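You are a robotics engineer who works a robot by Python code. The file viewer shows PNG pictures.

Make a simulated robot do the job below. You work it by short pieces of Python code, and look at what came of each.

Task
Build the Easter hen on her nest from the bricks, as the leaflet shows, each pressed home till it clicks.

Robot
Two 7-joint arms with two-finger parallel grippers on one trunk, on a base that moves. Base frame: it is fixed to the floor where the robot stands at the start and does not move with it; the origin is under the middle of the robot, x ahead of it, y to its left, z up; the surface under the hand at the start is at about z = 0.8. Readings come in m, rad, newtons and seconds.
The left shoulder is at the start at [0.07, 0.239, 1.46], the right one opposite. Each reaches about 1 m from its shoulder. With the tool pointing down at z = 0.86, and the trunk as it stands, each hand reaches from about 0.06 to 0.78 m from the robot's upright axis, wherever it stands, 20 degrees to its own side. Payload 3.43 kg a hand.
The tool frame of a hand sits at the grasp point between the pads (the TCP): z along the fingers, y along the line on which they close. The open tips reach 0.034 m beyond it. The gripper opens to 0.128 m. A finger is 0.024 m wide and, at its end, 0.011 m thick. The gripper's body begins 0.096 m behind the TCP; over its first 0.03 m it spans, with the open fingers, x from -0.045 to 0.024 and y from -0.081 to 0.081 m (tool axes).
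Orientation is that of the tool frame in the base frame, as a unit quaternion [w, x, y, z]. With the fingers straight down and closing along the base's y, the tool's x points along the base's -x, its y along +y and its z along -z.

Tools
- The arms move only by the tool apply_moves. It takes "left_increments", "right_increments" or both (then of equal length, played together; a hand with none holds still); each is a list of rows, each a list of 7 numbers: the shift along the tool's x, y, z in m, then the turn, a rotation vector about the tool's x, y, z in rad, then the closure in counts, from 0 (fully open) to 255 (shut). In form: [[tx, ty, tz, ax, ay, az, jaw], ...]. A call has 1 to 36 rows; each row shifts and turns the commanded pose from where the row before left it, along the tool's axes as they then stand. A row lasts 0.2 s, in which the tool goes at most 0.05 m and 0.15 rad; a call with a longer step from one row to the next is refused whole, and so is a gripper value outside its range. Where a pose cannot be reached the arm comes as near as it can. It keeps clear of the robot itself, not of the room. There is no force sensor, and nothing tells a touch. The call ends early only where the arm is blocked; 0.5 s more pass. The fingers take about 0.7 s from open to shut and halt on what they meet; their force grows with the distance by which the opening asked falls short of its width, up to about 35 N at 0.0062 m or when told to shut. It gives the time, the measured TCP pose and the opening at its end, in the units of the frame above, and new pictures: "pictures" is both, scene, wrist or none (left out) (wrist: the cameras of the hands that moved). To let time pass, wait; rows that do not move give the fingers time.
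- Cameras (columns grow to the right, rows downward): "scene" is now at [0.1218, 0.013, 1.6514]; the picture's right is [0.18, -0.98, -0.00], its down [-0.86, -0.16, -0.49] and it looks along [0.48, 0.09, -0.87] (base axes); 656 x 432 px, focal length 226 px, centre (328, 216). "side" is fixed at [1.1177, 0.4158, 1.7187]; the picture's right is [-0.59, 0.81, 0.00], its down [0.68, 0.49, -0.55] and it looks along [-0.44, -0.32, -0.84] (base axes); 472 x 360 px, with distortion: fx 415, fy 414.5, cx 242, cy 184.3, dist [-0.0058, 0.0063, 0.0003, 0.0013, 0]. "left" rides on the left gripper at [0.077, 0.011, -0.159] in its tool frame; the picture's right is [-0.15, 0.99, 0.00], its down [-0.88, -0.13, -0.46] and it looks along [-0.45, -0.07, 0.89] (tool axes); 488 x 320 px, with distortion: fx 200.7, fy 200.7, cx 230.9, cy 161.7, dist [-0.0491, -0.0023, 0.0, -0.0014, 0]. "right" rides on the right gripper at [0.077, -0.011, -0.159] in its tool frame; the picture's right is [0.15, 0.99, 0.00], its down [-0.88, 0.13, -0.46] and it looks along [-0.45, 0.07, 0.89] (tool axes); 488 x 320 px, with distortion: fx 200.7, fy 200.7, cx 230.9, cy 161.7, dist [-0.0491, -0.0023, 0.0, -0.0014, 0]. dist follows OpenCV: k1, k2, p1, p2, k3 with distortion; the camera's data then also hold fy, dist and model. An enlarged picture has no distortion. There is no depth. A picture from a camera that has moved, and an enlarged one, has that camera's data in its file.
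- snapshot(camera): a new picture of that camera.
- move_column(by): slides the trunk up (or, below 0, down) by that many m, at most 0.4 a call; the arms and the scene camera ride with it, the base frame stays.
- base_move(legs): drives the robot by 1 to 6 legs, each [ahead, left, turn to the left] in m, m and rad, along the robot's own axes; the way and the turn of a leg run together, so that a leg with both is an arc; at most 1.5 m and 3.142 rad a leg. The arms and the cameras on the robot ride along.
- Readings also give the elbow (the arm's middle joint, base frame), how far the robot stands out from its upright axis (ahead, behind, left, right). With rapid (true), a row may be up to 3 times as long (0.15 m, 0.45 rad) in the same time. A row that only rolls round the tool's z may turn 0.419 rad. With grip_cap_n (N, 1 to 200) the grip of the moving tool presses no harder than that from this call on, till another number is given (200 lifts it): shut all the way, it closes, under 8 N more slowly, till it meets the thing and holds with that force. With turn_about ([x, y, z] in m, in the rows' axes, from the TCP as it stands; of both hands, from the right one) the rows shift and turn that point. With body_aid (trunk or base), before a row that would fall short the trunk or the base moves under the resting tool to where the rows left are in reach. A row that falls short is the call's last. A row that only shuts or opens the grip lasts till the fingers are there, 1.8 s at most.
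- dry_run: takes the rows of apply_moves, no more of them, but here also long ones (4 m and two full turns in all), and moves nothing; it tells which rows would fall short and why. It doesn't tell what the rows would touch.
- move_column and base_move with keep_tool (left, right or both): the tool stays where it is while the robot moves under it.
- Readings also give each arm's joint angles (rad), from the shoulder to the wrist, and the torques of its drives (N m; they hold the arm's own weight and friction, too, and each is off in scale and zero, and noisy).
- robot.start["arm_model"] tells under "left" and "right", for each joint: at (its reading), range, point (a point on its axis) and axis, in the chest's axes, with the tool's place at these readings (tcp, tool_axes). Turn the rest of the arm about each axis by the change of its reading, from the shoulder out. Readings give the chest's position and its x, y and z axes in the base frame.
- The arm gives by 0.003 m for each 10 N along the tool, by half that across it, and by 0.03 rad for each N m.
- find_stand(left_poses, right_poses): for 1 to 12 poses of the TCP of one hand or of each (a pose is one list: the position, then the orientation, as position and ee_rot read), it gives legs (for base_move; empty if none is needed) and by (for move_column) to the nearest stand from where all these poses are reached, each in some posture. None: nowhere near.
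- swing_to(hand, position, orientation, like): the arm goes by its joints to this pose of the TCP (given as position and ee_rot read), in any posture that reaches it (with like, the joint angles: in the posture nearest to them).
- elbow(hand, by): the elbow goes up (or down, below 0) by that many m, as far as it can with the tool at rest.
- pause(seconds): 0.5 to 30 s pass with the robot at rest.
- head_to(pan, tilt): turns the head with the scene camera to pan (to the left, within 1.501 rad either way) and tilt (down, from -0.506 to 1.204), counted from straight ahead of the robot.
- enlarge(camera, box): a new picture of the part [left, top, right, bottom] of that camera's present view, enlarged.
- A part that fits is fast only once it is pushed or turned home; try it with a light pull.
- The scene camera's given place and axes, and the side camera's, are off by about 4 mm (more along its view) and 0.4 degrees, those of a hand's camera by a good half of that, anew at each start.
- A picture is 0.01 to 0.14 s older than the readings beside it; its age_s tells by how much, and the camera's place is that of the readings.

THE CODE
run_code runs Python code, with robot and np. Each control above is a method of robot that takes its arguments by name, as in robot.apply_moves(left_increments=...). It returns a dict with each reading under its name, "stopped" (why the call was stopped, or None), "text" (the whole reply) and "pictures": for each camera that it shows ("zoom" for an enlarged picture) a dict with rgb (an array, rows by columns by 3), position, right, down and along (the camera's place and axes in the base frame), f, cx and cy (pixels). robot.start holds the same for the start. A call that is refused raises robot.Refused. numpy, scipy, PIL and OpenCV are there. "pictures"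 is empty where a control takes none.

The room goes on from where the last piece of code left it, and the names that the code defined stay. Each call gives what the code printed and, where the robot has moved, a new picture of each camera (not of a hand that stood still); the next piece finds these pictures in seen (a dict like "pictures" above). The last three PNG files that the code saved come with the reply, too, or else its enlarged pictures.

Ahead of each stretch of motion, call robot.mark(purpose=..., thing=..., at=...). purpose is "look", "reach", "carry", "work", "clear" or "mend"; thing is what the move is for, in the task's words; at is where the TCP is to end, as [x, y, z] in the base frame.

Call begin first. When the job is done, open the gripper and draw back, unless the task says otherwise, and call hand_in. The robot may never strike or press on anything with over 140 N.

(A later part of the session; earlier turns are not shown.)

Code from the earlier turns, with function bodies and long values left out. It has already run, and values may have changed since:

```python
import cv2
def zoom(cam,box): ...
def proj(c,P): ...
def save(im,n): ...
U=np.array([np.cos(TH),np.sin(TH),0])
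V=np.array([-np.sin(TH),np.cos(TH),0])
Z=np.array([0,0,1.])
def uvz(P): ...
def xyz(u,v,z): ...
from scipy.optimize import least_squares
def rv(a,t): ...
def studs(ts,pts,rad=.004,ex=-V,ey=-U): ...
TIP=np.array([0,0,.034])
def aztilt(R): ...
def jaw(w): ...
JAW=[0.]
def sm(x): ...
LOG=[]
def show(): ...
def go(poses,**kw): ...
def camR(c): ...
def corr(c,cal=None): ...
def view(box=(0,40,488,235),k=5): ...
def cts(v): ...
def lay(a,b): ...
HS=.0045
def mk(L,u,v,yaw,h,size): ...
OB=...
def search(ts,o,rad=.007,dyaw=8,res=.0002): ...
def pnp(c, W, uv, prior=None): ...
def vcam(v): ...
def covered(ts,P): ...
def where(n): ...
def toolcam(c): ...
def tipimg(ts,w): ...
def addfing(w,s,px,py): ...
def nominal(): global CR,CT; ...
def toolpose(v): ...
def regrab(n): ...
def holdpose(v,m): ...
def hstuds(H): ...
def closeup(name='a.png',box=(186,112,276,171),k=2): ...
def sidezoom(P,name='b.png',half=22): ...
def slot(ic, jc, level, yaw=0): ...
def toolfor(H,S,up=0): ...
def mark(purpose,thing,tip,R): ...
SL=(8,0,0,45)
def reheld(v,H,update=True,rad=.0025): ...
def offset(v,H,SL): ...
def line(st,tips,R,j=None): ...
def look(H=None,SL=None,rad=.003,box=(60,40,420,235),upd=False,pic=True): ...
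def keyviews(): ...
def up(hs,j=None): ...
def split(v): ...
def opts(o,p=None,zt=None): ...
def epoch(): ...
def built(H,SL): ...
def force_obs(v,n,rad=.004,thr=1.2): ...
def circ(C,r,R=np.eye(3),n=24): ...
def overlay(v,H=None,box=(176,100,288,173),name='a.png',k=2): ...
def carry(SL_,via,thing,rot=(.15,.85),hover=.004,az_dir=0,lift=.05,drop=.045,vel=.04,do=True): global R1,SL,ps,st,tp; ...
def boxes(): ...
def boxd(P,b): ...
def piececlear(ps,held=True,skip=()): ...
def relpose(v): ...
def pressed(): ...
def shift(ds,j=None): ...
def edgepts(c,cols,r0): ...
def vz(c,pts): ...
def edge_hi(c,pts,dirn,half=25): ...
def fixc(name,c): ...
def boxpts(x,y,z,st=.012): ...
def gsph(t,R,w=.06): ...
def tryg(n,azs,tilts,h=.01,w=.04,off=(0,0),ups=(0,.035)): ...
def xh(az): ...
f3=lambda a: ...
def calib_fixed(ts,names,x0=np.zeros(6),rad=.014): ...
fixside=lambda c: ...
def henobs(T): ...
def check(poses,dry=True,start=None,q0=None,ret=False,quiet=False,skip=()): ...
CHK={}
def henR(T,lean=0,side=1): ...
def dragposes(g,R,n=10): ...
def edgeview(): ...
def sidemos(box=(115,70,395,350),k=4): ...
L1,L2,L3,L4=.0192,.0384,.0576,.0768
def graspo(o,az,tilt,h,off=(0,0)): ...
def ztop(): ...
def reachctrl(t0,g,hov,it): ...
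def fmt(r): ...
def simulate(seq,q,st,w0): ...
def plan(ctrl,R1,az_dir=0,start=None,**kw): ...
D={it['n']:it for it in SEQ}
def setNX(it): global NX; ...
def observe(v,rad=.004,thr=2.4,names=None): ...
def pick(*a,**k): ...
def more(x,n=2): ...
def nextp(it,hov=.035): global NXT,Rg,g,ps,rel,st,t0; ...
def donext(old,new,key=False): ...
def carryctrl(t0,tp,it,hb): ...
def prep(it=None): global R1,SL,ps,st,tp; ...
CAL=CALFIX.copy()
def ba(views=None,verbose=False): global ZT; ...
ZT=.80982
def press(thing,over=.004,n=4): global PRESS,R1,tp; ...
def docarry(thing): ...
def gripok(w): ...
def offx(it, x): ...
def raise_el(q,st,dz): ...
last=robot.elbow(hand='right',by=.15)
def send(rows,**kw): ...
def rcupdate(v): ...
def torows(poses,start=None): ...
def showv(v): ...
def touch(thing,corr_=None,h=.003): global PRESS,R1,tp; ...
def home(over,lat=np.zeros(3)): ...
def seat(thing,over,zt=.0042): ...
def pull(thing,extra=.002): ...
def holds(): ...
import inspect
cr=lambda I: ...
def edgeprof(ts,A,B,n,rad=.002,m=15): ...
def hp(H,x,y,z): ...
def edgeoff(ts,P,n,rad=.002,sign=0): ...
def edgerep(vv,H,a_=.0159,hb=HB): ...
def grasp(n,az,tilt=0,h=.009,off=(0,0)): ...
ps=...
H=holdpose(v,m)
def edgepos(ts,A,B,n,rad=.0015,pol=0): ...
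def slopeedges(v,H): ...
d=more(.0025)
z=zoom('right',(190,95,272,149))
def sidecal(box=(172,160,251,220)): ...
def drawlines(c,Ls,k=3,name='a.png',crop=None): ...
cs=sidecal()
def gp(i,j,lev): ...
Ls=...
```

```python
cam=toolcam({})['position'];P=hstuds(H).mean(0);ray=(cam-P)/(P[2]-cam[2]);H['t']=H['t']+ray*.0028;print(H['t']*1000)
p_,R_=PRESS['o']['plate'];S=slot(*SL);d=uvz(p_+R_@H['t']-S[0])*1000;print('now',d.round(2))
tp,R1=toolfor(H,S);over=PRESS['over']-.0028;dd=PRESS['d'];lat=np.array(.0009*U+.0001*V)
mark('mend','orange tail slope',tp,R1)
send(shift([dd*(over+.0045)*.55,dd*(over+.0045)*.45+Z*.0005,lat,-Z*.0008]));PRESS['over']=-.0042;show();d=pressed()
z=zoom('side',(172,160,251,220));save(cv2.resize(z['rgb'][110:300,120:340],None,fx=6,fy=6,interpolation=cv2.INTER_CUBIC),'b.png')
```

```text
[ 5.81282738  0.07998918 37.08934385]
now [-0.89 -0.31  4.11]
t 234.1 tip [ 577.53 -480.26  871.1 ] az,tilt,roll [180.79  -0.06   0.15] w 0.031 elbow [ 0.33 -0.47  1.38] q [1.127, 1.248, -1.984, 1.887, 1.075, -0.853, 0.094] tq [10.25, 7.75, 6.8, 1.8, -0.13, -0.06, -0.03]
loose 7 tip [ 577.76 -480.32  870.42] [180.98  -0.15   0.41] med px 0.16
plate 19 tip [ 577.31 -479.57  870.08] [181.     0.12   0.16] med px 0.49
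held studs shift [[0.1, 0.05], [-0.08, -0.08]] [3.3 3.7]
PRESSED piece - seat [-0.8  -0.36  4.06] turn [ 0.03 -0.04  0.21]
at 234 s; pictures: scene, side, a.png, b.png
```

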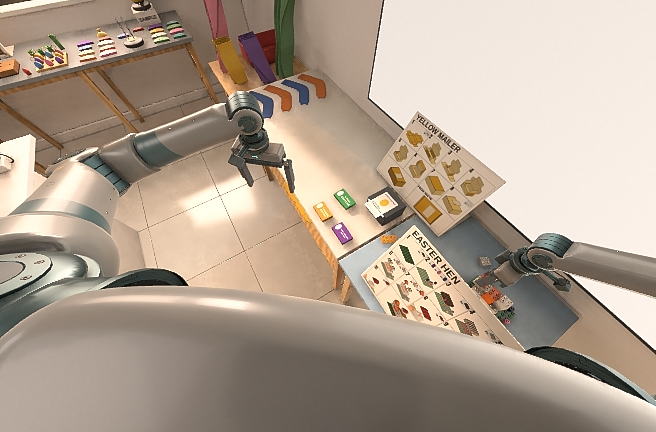

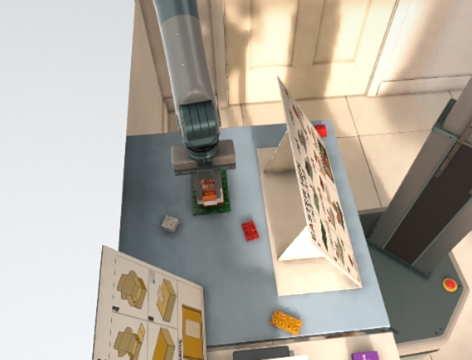

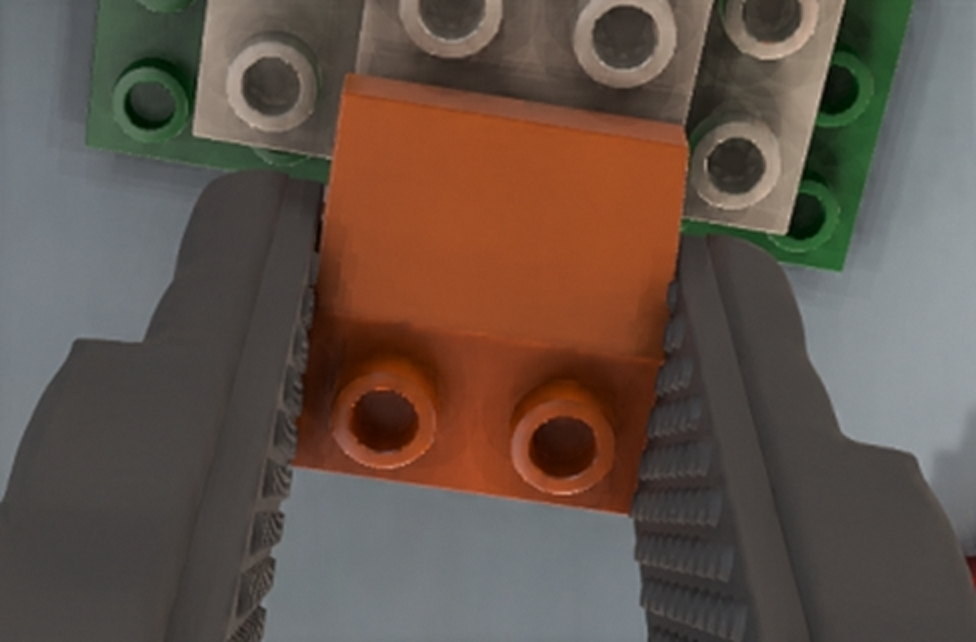

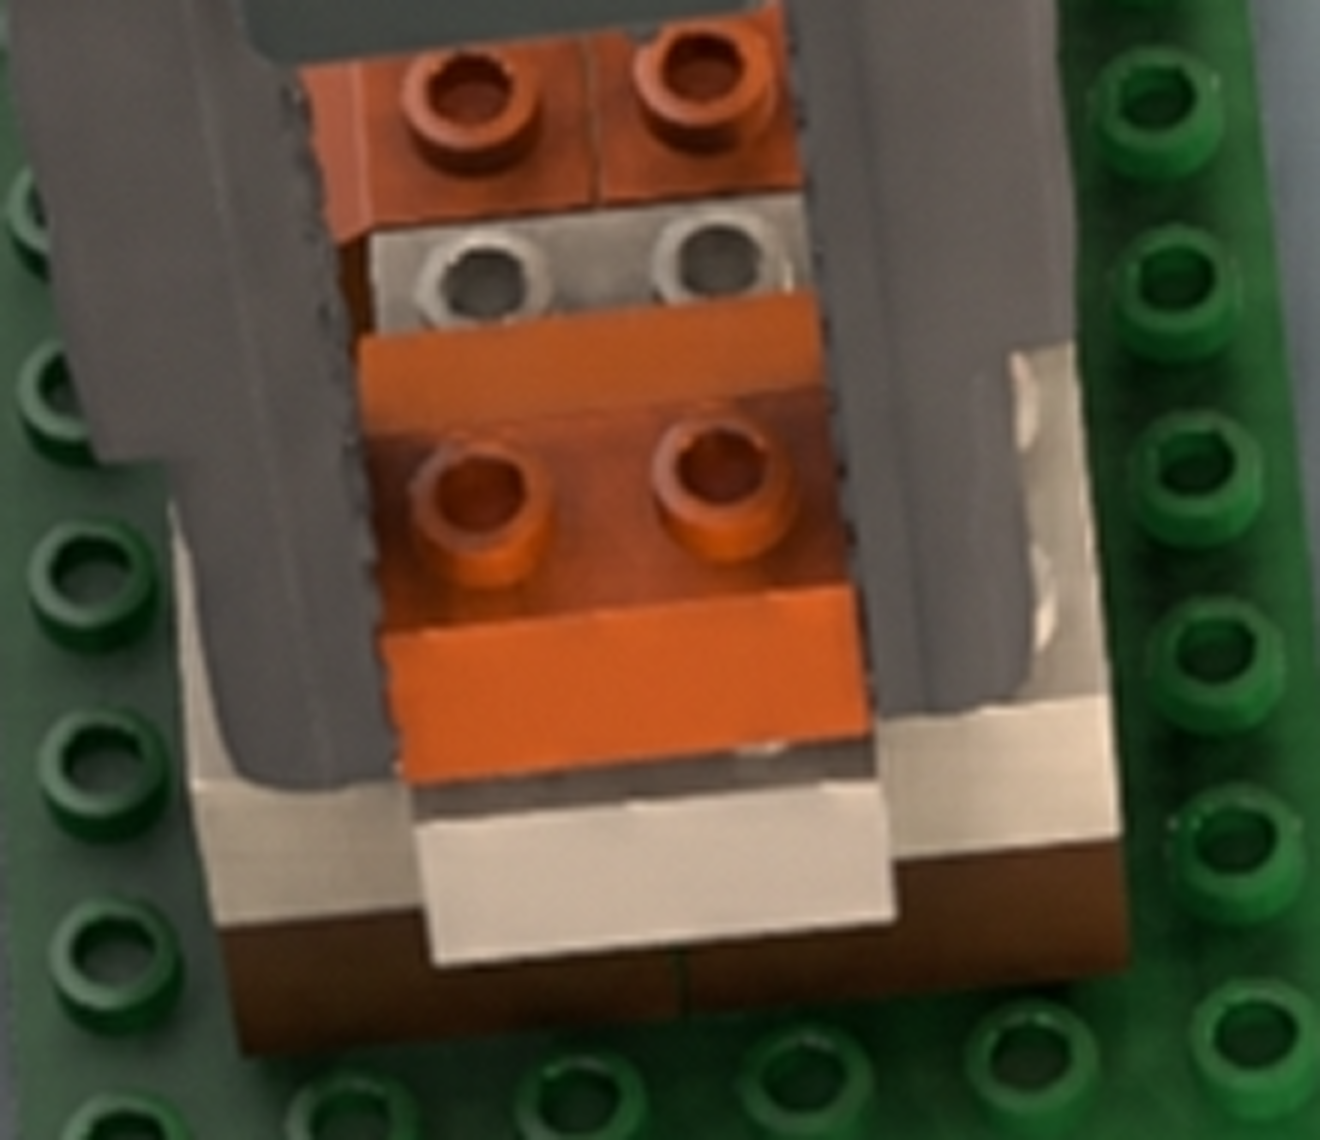

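```python
send(shift([Z*.0012,Z*.0002+.0006*U+.0004*V]));PRESS['over']=-.0056;show();d=pressed()
```

```text
t 234.9 tip [ 578.28 -479.59  871.9 ] az,tilt,roll [180.79  -0.06   0.15] w 0.031 elbow [ 0.33 -0.47  1.38] q [1.129, 1.246, -1.984, 1.887, 1.077, -0.857, 0.093] tq [10.59, 8.32, 6.62, 2.31, -0.19, -0.13, -0.03]
loose 7 tip [ 578.46 -480.01  871.79] [180.91  -0.27   0.29] med px 0.18
plate 18 tip [ 577.89 -479.47  871.26] [180.95   0.12   0.15] med px 0.42
held studs shift [[0.1, 0.05], [-0.08, -0.09]] [3.3 3.7]
PRESSED piece - seat [-0.22 -0.26  5.24] turn [ 0.03 -0.05  0.17]
at 235 s; pictures: scene, side, a.png
```

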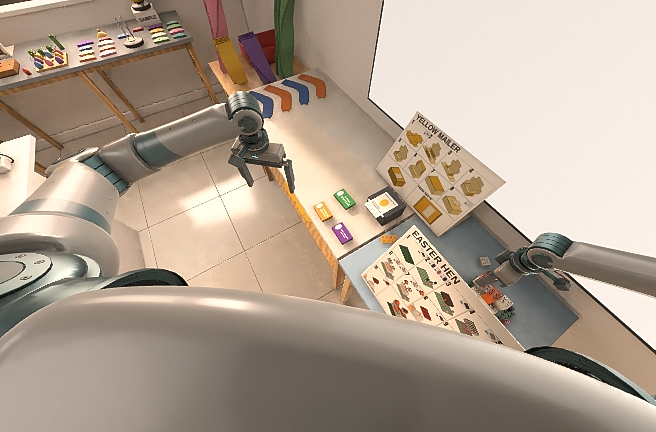

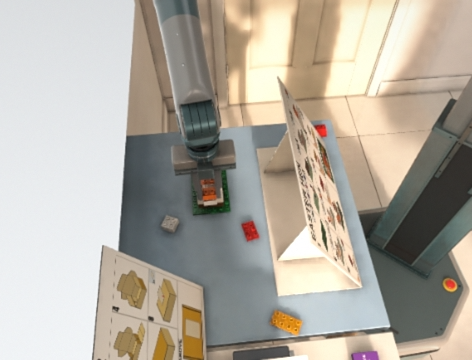

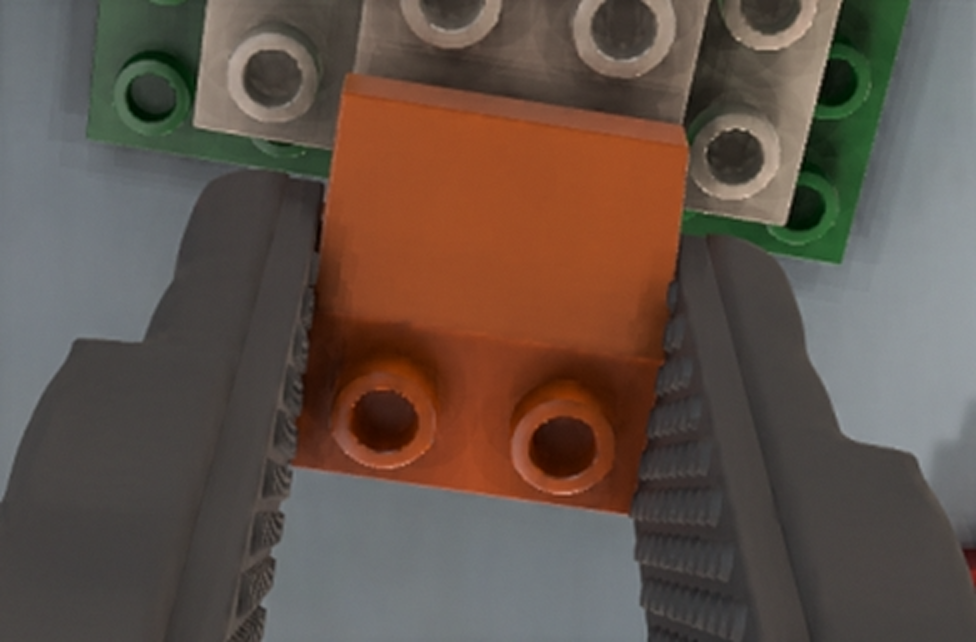

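```python
mark('work','orange tail slope',tp,R1)
send(shift([.0002*U+.00025*V-Z*.0004,-Z*.001,-Z*.0008]));PRESS['over']=-.0032;show();d=pressed()
if np.hypot(d[0],d[1])<.5:
    d=home(.0075,-(d[0]*U+d[1]*V)/1000*.5)
    if d[2]<.6: pull('orange tail slope',.002);print(holds())
z=zoom('side',(172,160,251,220));save(cv2.resize(z['rgb'][110:300,120:340],None,fx=6,fy=6,interpolation=cv2.INTER_CUBIC),'b.png')
```

```text
t 235.9 tip [ 577.67 -478.2   870.7 ] az,tilt,roll [180.69  -0.06   0.15] w 0.031 elbow [ 0.33 -0.48  1.37] q [1.124, 1.243, -1.984, 1.885, 1.072, -0.853, 0.099] tq [9.74, 7.23, 6.19, 2.2, 0.02, -0.12, -0.08]
loose 7 tip [ 578.35 -479.48  869.75] [180.86  -0.09   0.26] med px 0.21
plate 21 tip [ 578.25 -479.1   869.59] [180.75   0.06   0.09] med px 0.47
held studs shift [[0.07, 0.05], [-0.1, -0.09]] [3.3 3.7]
PRESSED piece - seat [0.13 0.13 3.58] turn [-0.03  0.01 -0.03]
t 237.1 tip [ 578.05 -478.65  867.5 ] az,tilt,roll [180.79  -0.51  -0.04] w 0.031 elbow [ 0.33 -0.48  1.37] q [1.115, 1.232, -1.983, 1.869, 1.073, -0.853, 0.099] tq [5.22, 4.04, 3.12, 0.72, 0.12, 0.79, -0.14]
loose 7 tip [ 578.44 -479.33  866.3 ] [180.77  -0.59   0.12] med px 0.21
plate 18 tip [ 578.2  -479.09  865.9 ] [180.66  -0.2   -0.01] med px 0.4
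held studs shift [[0.11, 0.05], [-0.11, -0.09]] [3.3 3.8]
PRESSED piece - seat [ 0.07  0.15 -0.08] turn [-0.14  0.27 -0.13]
t 237.8 tip [ 578.16 -478.5   867.7 ] az,tilt,roll [180.94  -0.21   0.09] w 0.031 elbow [ 0.33 -0.48  1.37] q [1.115, 1.239, -1.979, 1.88, 1.068, -0.853, 0.101] tq [10.65, 8.66, 7.11, 2.19, 0.02, 0.05, -0.1]
loose 7 tip [ 578.31 -479.46  866.18] [180.85  -0.37   0.21] med px 0.19
plate 18 tip [ 578.17 -479.08  865.95] [180.69  -0.14   0.01] med px 0.41
held studs shift [[0.11, 0.08], [-0.1, -0.07]] [3.3 3.7]
PULL: hand rose (mm) against {'loose': -0.13, 'plate': 0.05, 'read': -0.65}
False
at 238 s; pictures: scene, right, side, a.png, b.png
```

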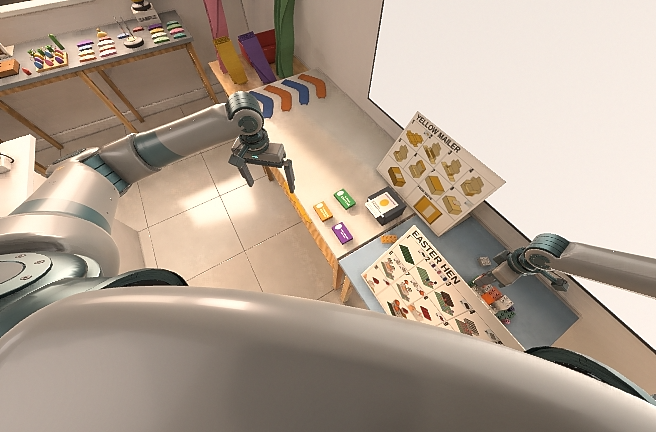

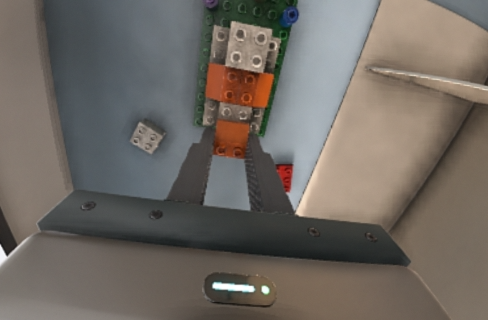

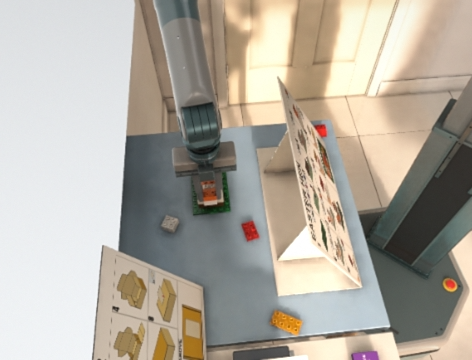

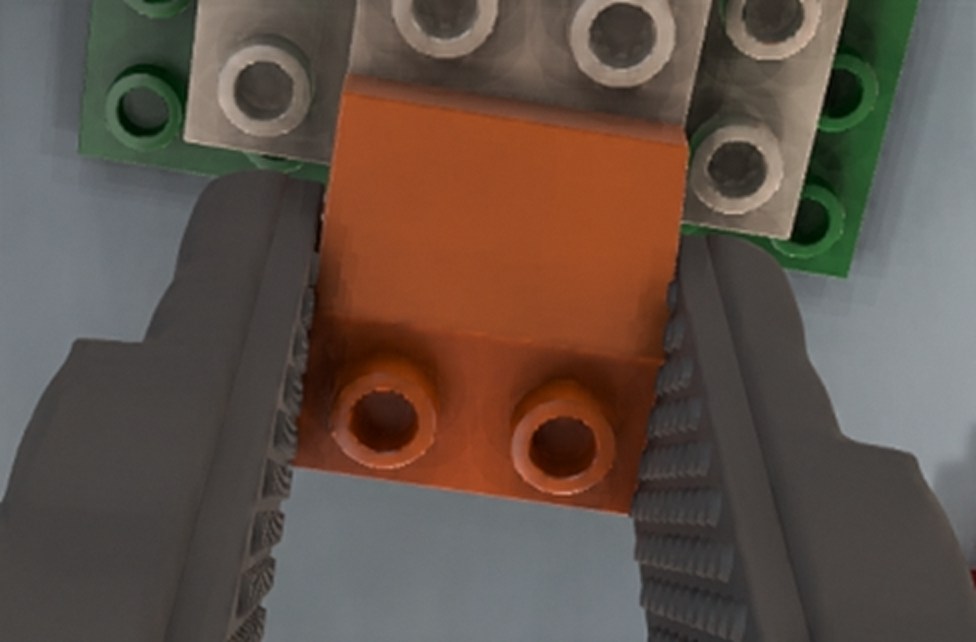

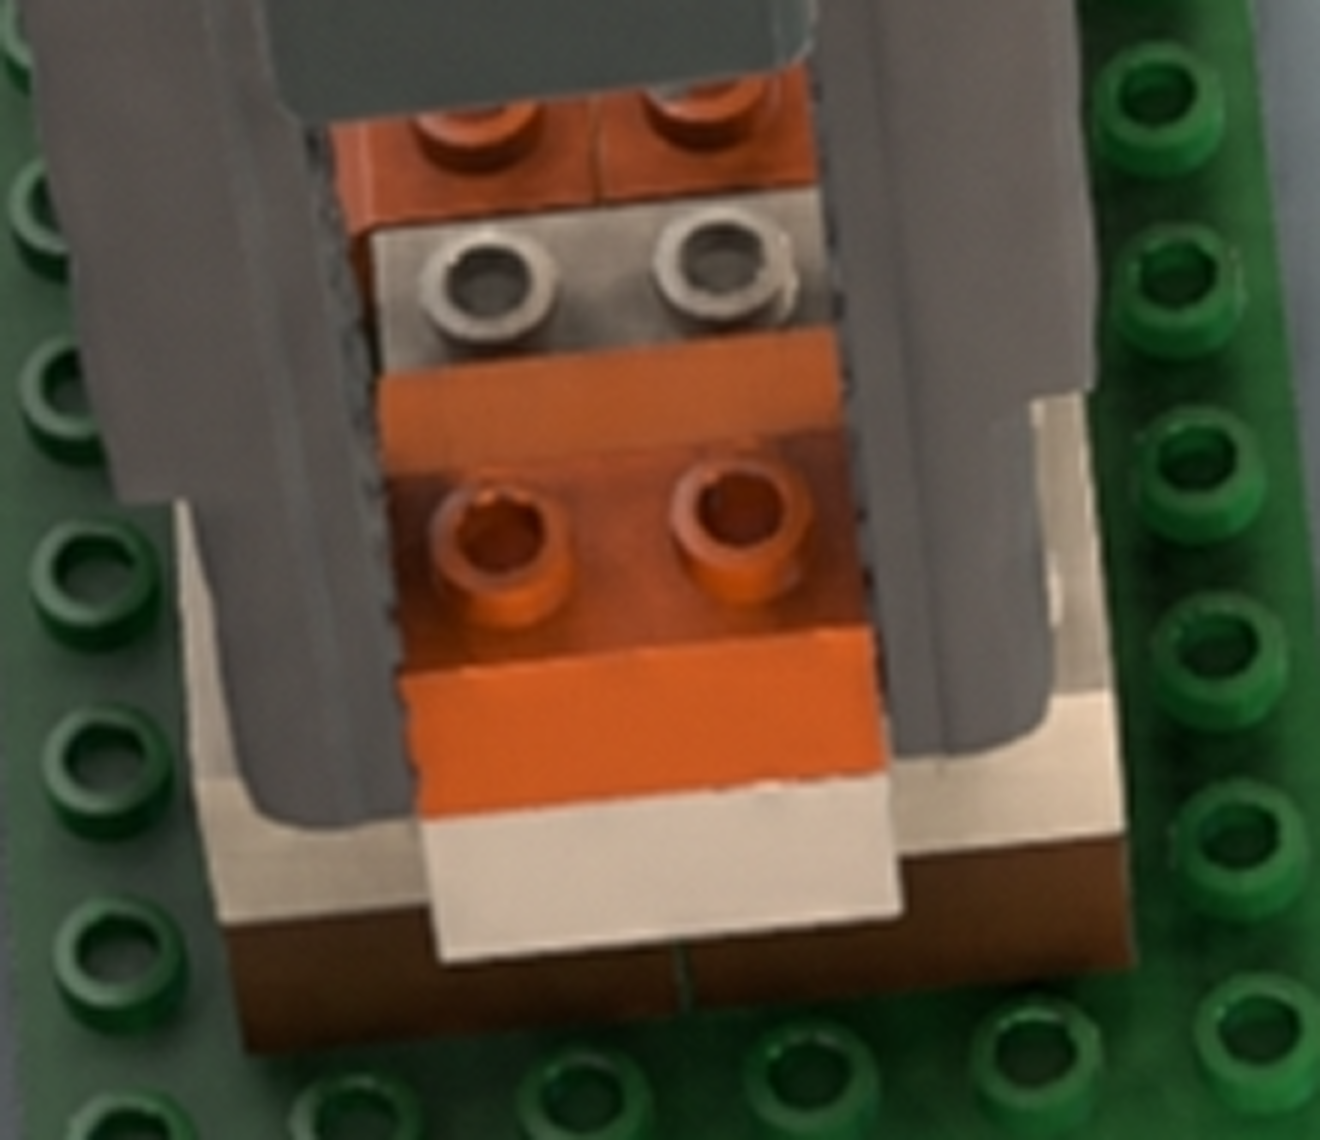

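```python
def pullmore(x=.0015):
    send(shift([Z*x]));show()
    v=view((60,40,420,235));v['key']=False;observe(v,.003);a=split(v);b=PRESS['o'];reheld(v,H,False);v['obs']=[]
    dz={k:float(((a[k][0]+a[k][1]@TIP-b[k][0]-b[k][1]@TIP)[2]*1000).round(2)) for k in a if k in b};dz['read']=PRESS['dz']['read']+x*1000
    print('PULL: hand rose (mm) against',dz);PRESS['lift']=float(np.clip(dz.get('loose',x*1000),.3,2.5))/1000;PRESS['dz']=dz;closeup();return dz
pullmore();print(holds())
```

```text
t 238.4 tip [ 579.06 -479.1   869.5 ] az,tilt,roll [180.94   0.09   0.21] w 0.031 elbow [ 0.33 -0.48  1.38] q [1.117, 1.246, -1.977, 1.883, 1.072, -0.848, 0.094] tq [11.47, 8.79, 7.16, 2.16, 0.02, -0.25, -0.06]
loose 7 tip [ 578.23 -479.12  868.13] [180.97   0.05   0.36] med px 0.16
plate 19 tip [ 578.11 -479.1   866.13] [180.69  -0.08   0.13] med px 0.42
held studs shift [[0.12, 0.06], [-0.09, -0.08]] [3.3 3.7]
PULL: hand rose (mm) against {'loose': 1.83, 'plate': 0.23, 'read': 0.85}
True
at 238 s; pictures: scene, side, a.png
```

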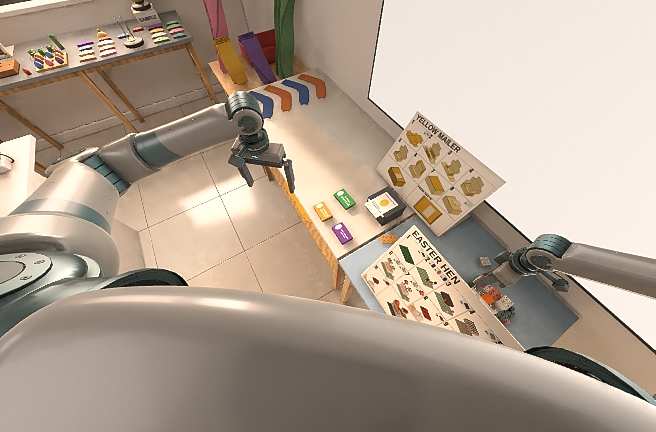

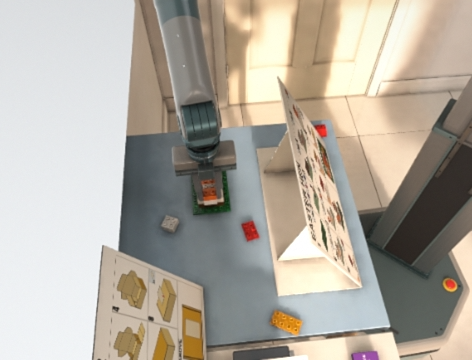

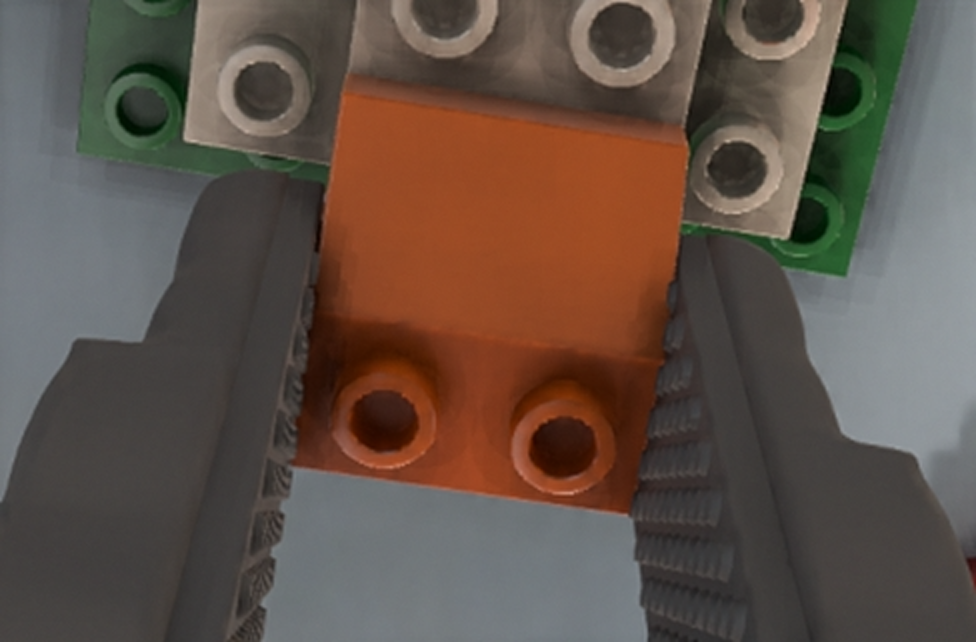

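```python
_reachctrl0=reachctrl
def reachctrl(t0,g,hov,it):
    return it['ctrl1'](t0,g,hov) if 'ctrl1' in it else _reachctrl0(t0,g,hov,it)
print(where('redp'))
D['redp'].update(h=.0015,w=.048,ctrl1=lambda t0,g,hov:[t0+Z*.018,t0+Z*.042,xyz(.63,-.46,.905),np.r_[(g-V*.004)[:2],.865],g+Z*hov])
print(nextp(D['redp']),CHK['clear'])
for p_,R_,j_ in ps: print(f3(p_+R_@TIP), np.round(aztilt(R_),1), round(.128*(1-j_/255),3))
```

```text
([649.75, -390.12], 11.63)
rows 8 ok  mg 0.52 q6 0.85 step 0.08 {'hen': (26, 108)} elb [ 0.41 -0.49  1.32] q [ 1.   1.  -2.   1.9  0.9 -0.9  0.3]
near (mm,row): {('fing', 'built w23_g65'): (3.7, 0.0), ('fing', 'built oA_g86'): (3.6, 0.0), ('fing', 'redp'): (8.0, 9.0)}
every row is in reach
True {'hen': (0.026, 5, 108)}
[ 578.4 -479.3  875.5] [180.8  -0.6   0.1] 0.04
[ 578.4 -479.3  895.7] [180.8  -0.6   0.1] 0.04
[ 599.5 -471.4  906.9] [182.6  -0.5   0.1] 0.042
[ 629.1 -451.2  899. ] [185.9  -0.3   0.1] 0.046
[ 644.6 -421.8  882.1] [189.3  -0.1   0. ] 0.048
[ 652.6 -399.9  862.1] [191.4  -0.    0. ] 0.048
[ 655.3 -390.9  844.4] [191.6   0.    0. ] 0.048
[ 655.6 -388.9  835.4] [191.6   0.    0. ] 0.048
at 238 s; pictures: scene, side
```

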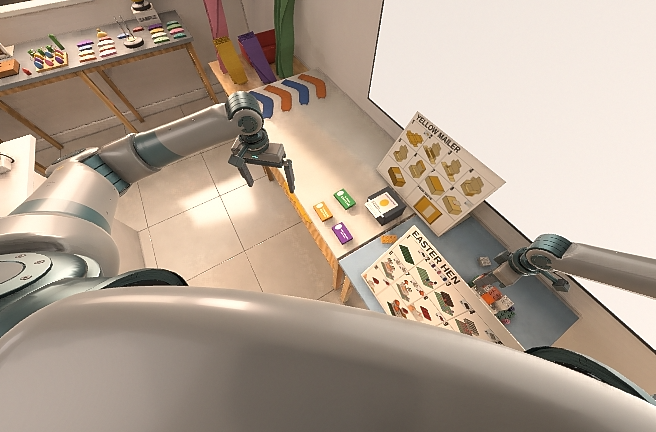

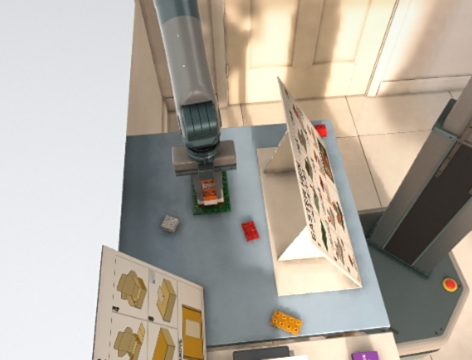

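```python
v=donext('orange tail slope','red 2x3 plate')
c=corr(zoom('right',(130,60,330,191)),CAL+v['d'])
g,Rg=grasp('redp',191,0,.0015,(.006,0))
Ls=[]
for w in(.044,):
  for s in(-1,1):
    F=[g+Rg@np.array([x,s*(w/2+y),0]) for x,y in((-.012,0),(.012,0),(.012,.011),(-.012,.011))]
    Ls+=[(F[i],F[(i+1)%4],(0,255,0)) for i in range(4)]
drawlines(c,Ls,k=2.5,name='b.png')
```

```text
t 241.8 tip [ 655.26 -387.6   836.4 ] az,tilt,roll [191.77   0.56  -0.16] w 0.048 elbow [ 0.41 -0.48  1.33] q [1.059, 1.025, -2.005, 1.967, 0.855, -0.929, 0.297] tq [13.11, 6.6, 6.32, 3.06, 0.0, -0.02, -0.11]
model q [ 1.04  1.01 -1.98  1.94  0.88 -0.94  0.28]
redp [4.2 4.4 4.2 4.4 4.3 4.3] [[0.1, -1.0], [0.1, -0.8], [0.2, -0.9], [0.2, -0.8], [0.3, -0.9], [0.3, -0.8]]
 view 97 12 plate 3 med 0.36 bad 1 d [ 0.67 -0.38  0.97 -1.15  1.31  0.83] plate ([509.47, -479.75], 0.15)
by camera: tip [ 655.36 -387.67  836.39] az,tilt,roll [191.77   0.6   -0.03]
 turn vs commanded (deg) [-0.06  0.07 -0.  ]
redp ([649.63, -390.05], 11.56)
at 242 s; pictures: scene, right, side, a.png, b.png
```

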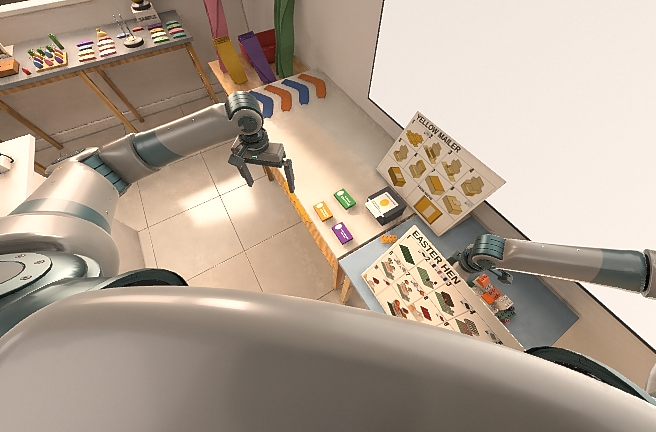

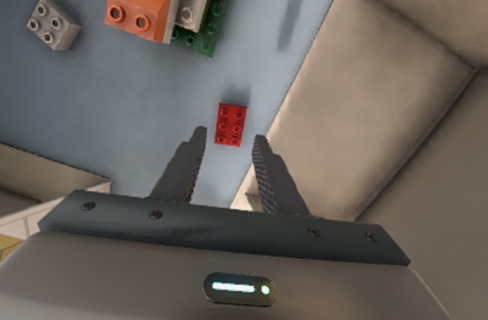

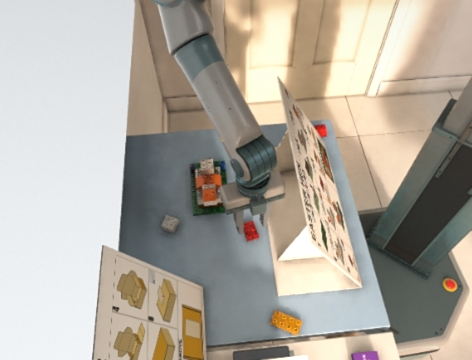

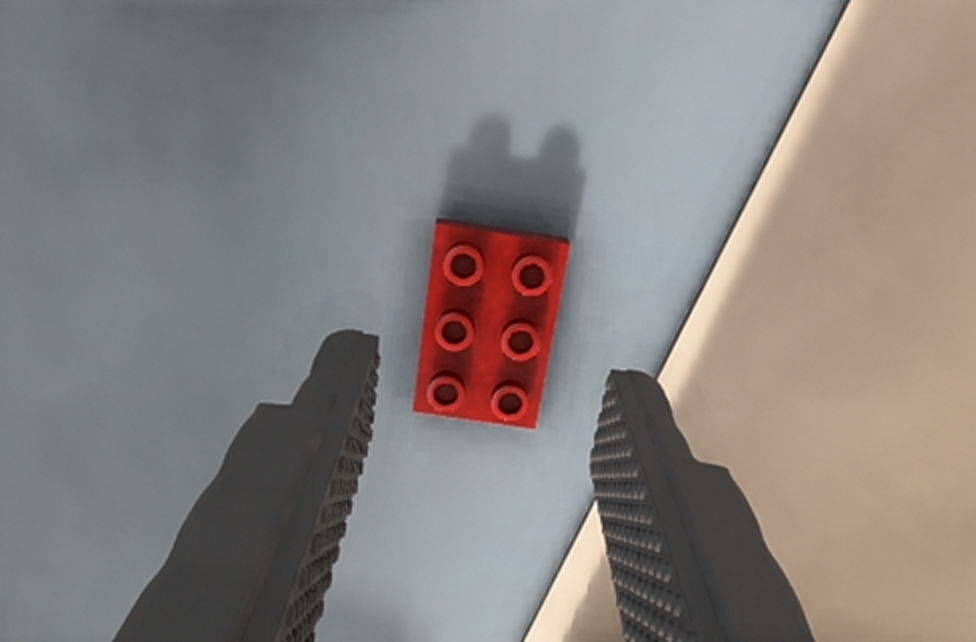

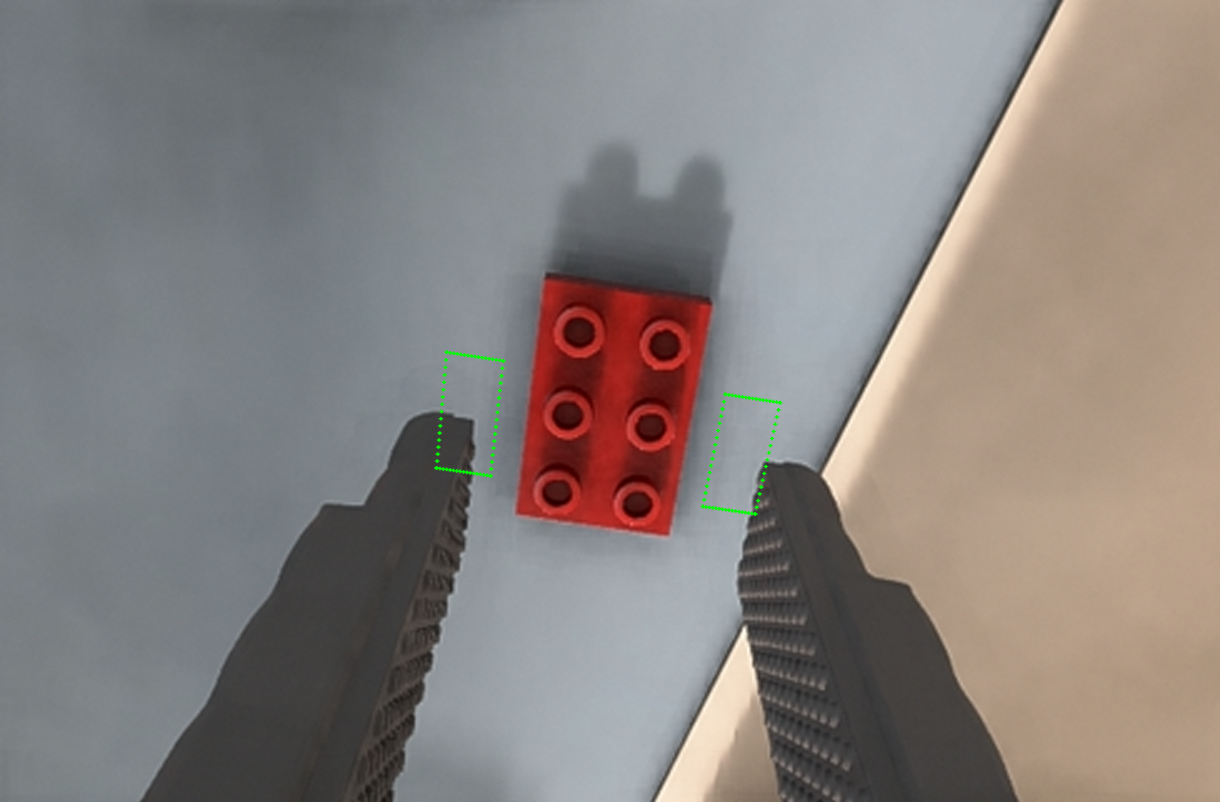

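```python
v=pick('red 2x3 plate',w=.043)
def depthfit(v,H,rad=.003,upd=False):
    ts=[toolcam(c) for c in v['raw']];P=hstuds(H);Q,s=studs(ts,P,rad,ex=H['R'][:,0],ey=-H['R'][:,1]);ok=s>2.0;cam=ts[0]['position']
    def mod(x):
        return H['t']+x[:3]+(P-H['t'])@rv(np.array([0,0,1.]),x[3]).T
    def f(x):
        M=mod(x);M=cam+(M-cam)*((Q[:,2]-cam[2])/(M[:,2]-cam[2]))[:,None];return ((M-Q)[ok,:2]).ravel()*1000
    r=least_squares(f,np.zeros(4),x_scale=1e-3);print('in-hand change xyz mm',(r.x[:3]*1000).round(2),'yaw',np.degrees(r.x[3]).round(2),'rms',np.sqrt((r.fun**2).mean()).round(3),s.round(1));return r.x
depthfit(v,H);print(gripok(.032),last['right_width'])
```

```text
ok  mg 0.55 q6 0.88 step 0.03 {'hen': (30, 22)} elb [ 0.43 -0.48  1.3 ] q [ 1.   1.  -2.   1.9  0.9 -0.9  0.3]
near (mm,row): {('fing', 'redp'): (5.5, 4.0)}
t 243.7 tip [ 656.49 -389.04  801.4 ] az,tilt,roll [191.67   0.15  -0.21] w 0.0308 elbow [ 0.42 -0.48  1.3 ] q [1.0, 0.972, -2.002, 1.871, 0.833, -0.883, 0.297] tq [13.44, 8.3, 5.83, 3.29, -0.02, -0.04, -0.1]
wanted [ 655.51 -388.85  800.42]
before ([649.63, -390.05], 11.56)
redp_g98 [4.1 4.4 3.9 4.2 4.  4.2] [[1.3, -0.7], [1.3, -0.6], [1.4, -0.7], [1.4, -0.6], [1.6, -0.7], [1.6, -0.6]]
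 view 98 11 plate 3 med 0.57 bad 0 d [-0.03 -0.28  1.03  0.61  0.24 -0.53] plate ([509.17, -479.0], -0.31)
by camera: tip [ 656.17 -389.68  800.42] az,tilt,roll [191.66   0.14  -0.27]
 turn vs commanded (deg) [ 0.22 -0.08 -0.11]
in hand: bottom centre [ 5.53  0.02 35.49] yaw rel -179.88
after ([650.76, -390.79], 11.54)
in-hand change xyz mm [ 0.19 -0.03 -0.52] yaw -0.0 rms 0.017 [4.2 4.4 4.  4.2 4.1 4.3]
True 0.0308
at 244 s; pictures: scene, right, side, b.png
```

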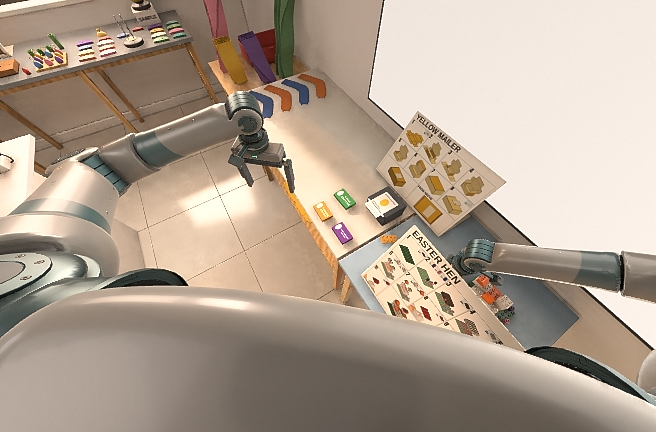

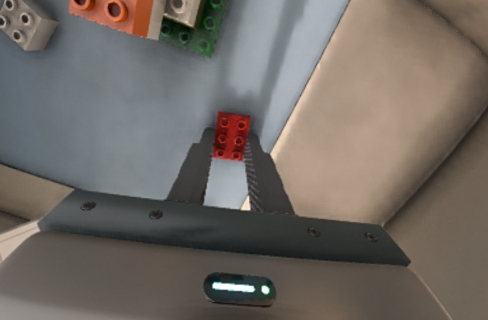

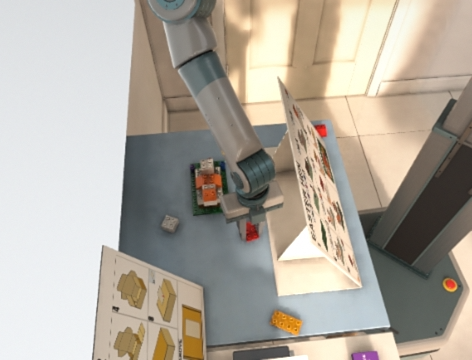

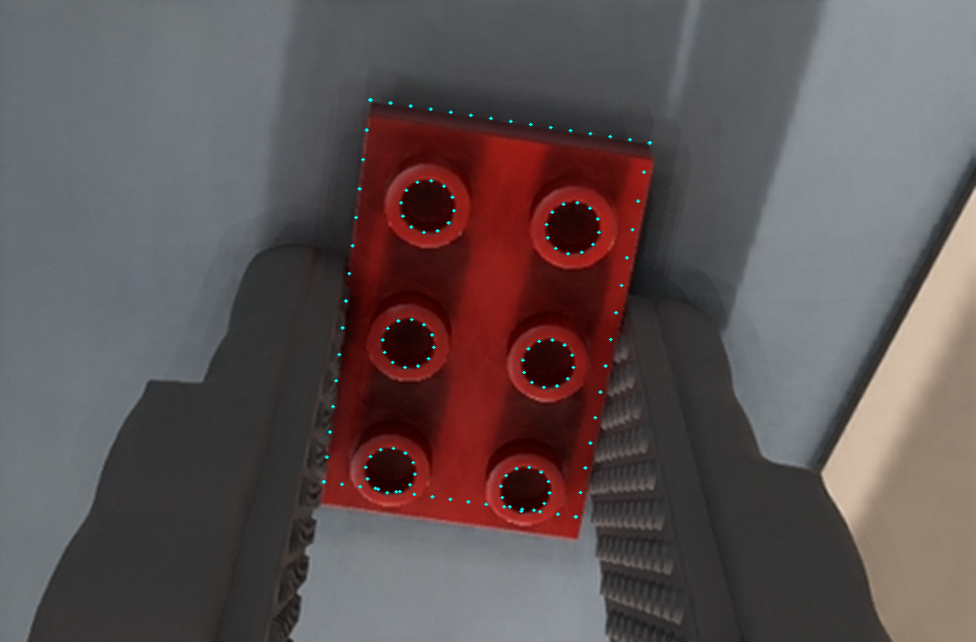

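```python
NX['ctrl2']=lambda t0,tp:[t0+Z*.014,xyz(.655,-.415,.86),xyz(.64,-.465,.922),np.r_[tp[:2],.925],tp+Z*.016,tp]
ok=prep();print(ok,CHK['clear'])
for p_,R_,j_ in ps: print(f3(p_+R_@TIP), np.round(aztilt(R_),1))
if ok: v=docarry('red 2x3 plate');depthfit(v,H)
```

```text
rows 12 ok  mg 0.5 q6 0.80 step 0.09 {'hen': (31, 22)} elb [ 0.26 -0.44  1.41] q [ 1.2  1.4 -2.   2.   1.1 -0.8 -0. ]
to [179.8   0.1  -0.3] [ 490.7 -478.9  893.1]
near (mm,row): {('piece', 'built w22C_g77'): (5.0, 11.0), ('fing', 'built w22C_g77'): (6.4, 11.0)}
every row is in reach
True {'hen': (0.031, 0, 22)}
[ 656.1 -390.4  807.4] [191.7   0.1  -0.3]
[ 655.9 -394.7  821.6] [191.7   0.1  -0.3]
[ 655.4 -405.1  842. ] [191.7   0.1  -0.3]
[ 652.4 -422.1  867.6] [190.4   0.1  -0.3]
[ 645.2 -445.   897.2] [187.9   0.1  -0.3]
[ 617.  -462.7  916.8] [184.9   0.1  -0.3]
[ 578.7 -470.5  923. ] [182.1   0.1  -0.3]
[ 540.6 -474.3  923.7] [180.1   0.1  -0.3]
[ 509.9 -477.1  922.7] [179.8   0.1  -0.3]
[ 490.7 -478.9  915.1] [179.8   0.1  -0.3]
[ 490.7 -478.9  900.1] [179.8   0.1  -0.3]
[ 490.7 -478.9  893.1] [179.8   0.1  -0.3]
t 246.7 tip [ 491.33 -479.99  893.  ] az,tilt,roll [179.82  -0.19  -0.17] w 0.0308 elbow [ 0.26 -0.44  1.41] q [1.11, 1.445, -1.997, 1.958, 1.068, -0.805, -0.014] tq [6.51, 9.42, 6.37, 1.72, -0.09, -0.18, -0.03]
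model q [ 1.16  1.44 -2.05  1.95  1.07 -0.8  -0.01]
 view 99 33 plate 29 med 0.91 bad 0 d [-0.53 -0.59  1.53 -0.12  0.27  0.5 ] plate ([509.34, -479.24], -0.27)
by camera: tip [ 491.18 -479.96  892.01] az,tilt,roll [179.74  -0.12  -0.14]
 turn vs commanded (deg) [ 0.06  0.19 -0.02]
held studs shift [[-1.44, -0.16], [-1.44, -0.41], [-1.49, 0.06], [-1.54, -0.3], [-1.39, 0.07], [-1.48, -0.19]] [4.2 3.9 3.7 3.8 3.4 3.9]
piece - seat (u,v,z mm) [ 0.3  -0.79  8.42] turn about u,v,z [ 0.14  0.25 -0.12]
in-hand change xyz mm [ 1.13 -0.1   0.88] yaw -0.34 rms 0.098 [4.2 3.9 3.7 3.8 3.4 3.9]
at 247 s; pictures: scene, right, side, a.png
```

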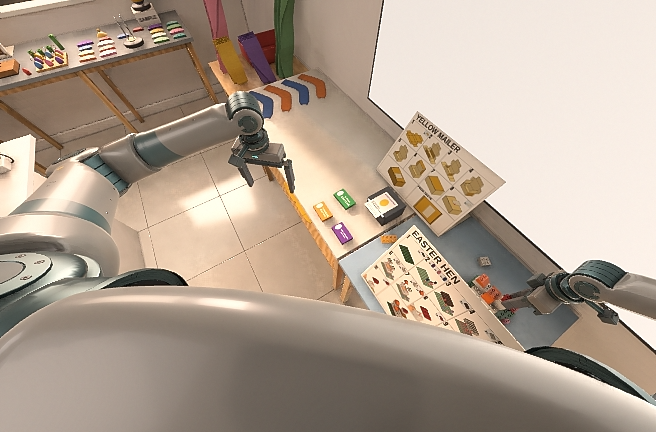

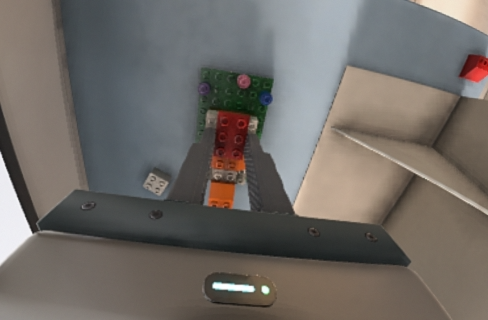

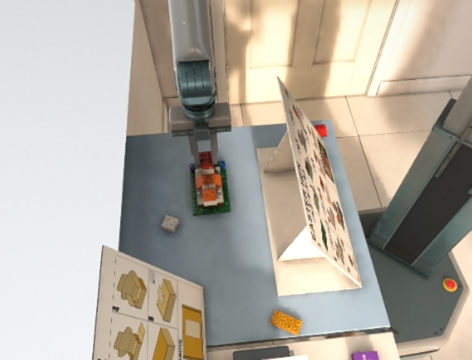

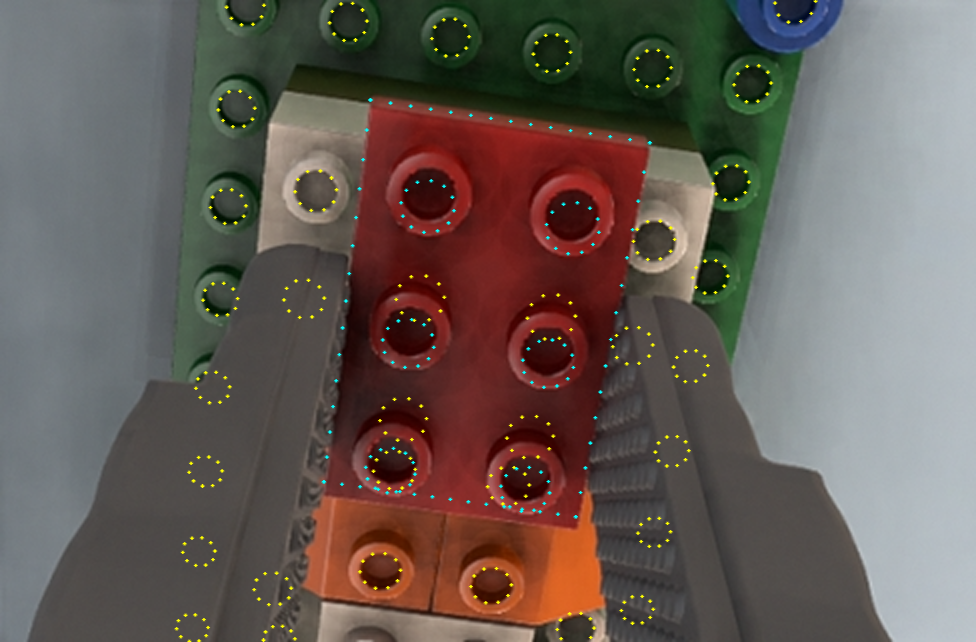

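```python
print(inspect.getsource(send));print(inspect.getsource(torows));print(JAW,len(LOG));print(type(LOG[-1]))
cs=sidecal((170,140,249,200))
save(cv2.resize(cs['rgb'][20:260,110:370],None,fx=5,fy=5,interpolation=cv2.INTER_CUBIC),'a.png')
z=zoom('right',(190,105,272,170));save(cv2.resize(z['rgb'],None,fx=3,fy=3,interpolation=cv2.INTER_CUBIC),'c.png')
z=zoom('scene',(455,260,564,332));save(cv2.resize(z['rgb'],None,fx=2.2,fy=2.2,interpolation=cv2.INTER_CUBIC),'b.png')
```

```text
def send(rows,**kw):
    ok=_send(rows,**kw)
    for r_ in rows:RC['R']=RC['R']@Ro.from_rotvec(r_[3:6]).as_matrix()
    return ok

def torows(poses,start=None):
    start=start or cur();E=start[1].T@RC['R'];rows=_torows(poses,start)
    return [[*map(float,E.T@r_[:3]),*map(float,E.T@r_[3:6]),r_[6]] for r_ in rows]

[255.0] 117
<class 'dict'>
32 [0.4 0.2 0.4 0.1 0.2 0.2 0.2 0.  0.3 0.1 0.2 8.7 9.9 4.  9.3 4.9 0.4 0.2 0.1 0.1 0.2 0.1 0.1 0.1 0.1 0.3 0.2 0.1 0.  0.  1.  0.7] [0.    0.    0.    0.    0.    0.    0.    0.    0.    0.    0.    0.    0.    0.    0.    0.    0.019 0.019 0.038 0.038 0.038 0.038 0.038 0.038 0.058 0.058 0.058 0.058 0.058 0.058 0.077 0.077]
at 247 s; pictures: a.png, c.png, b.png
```

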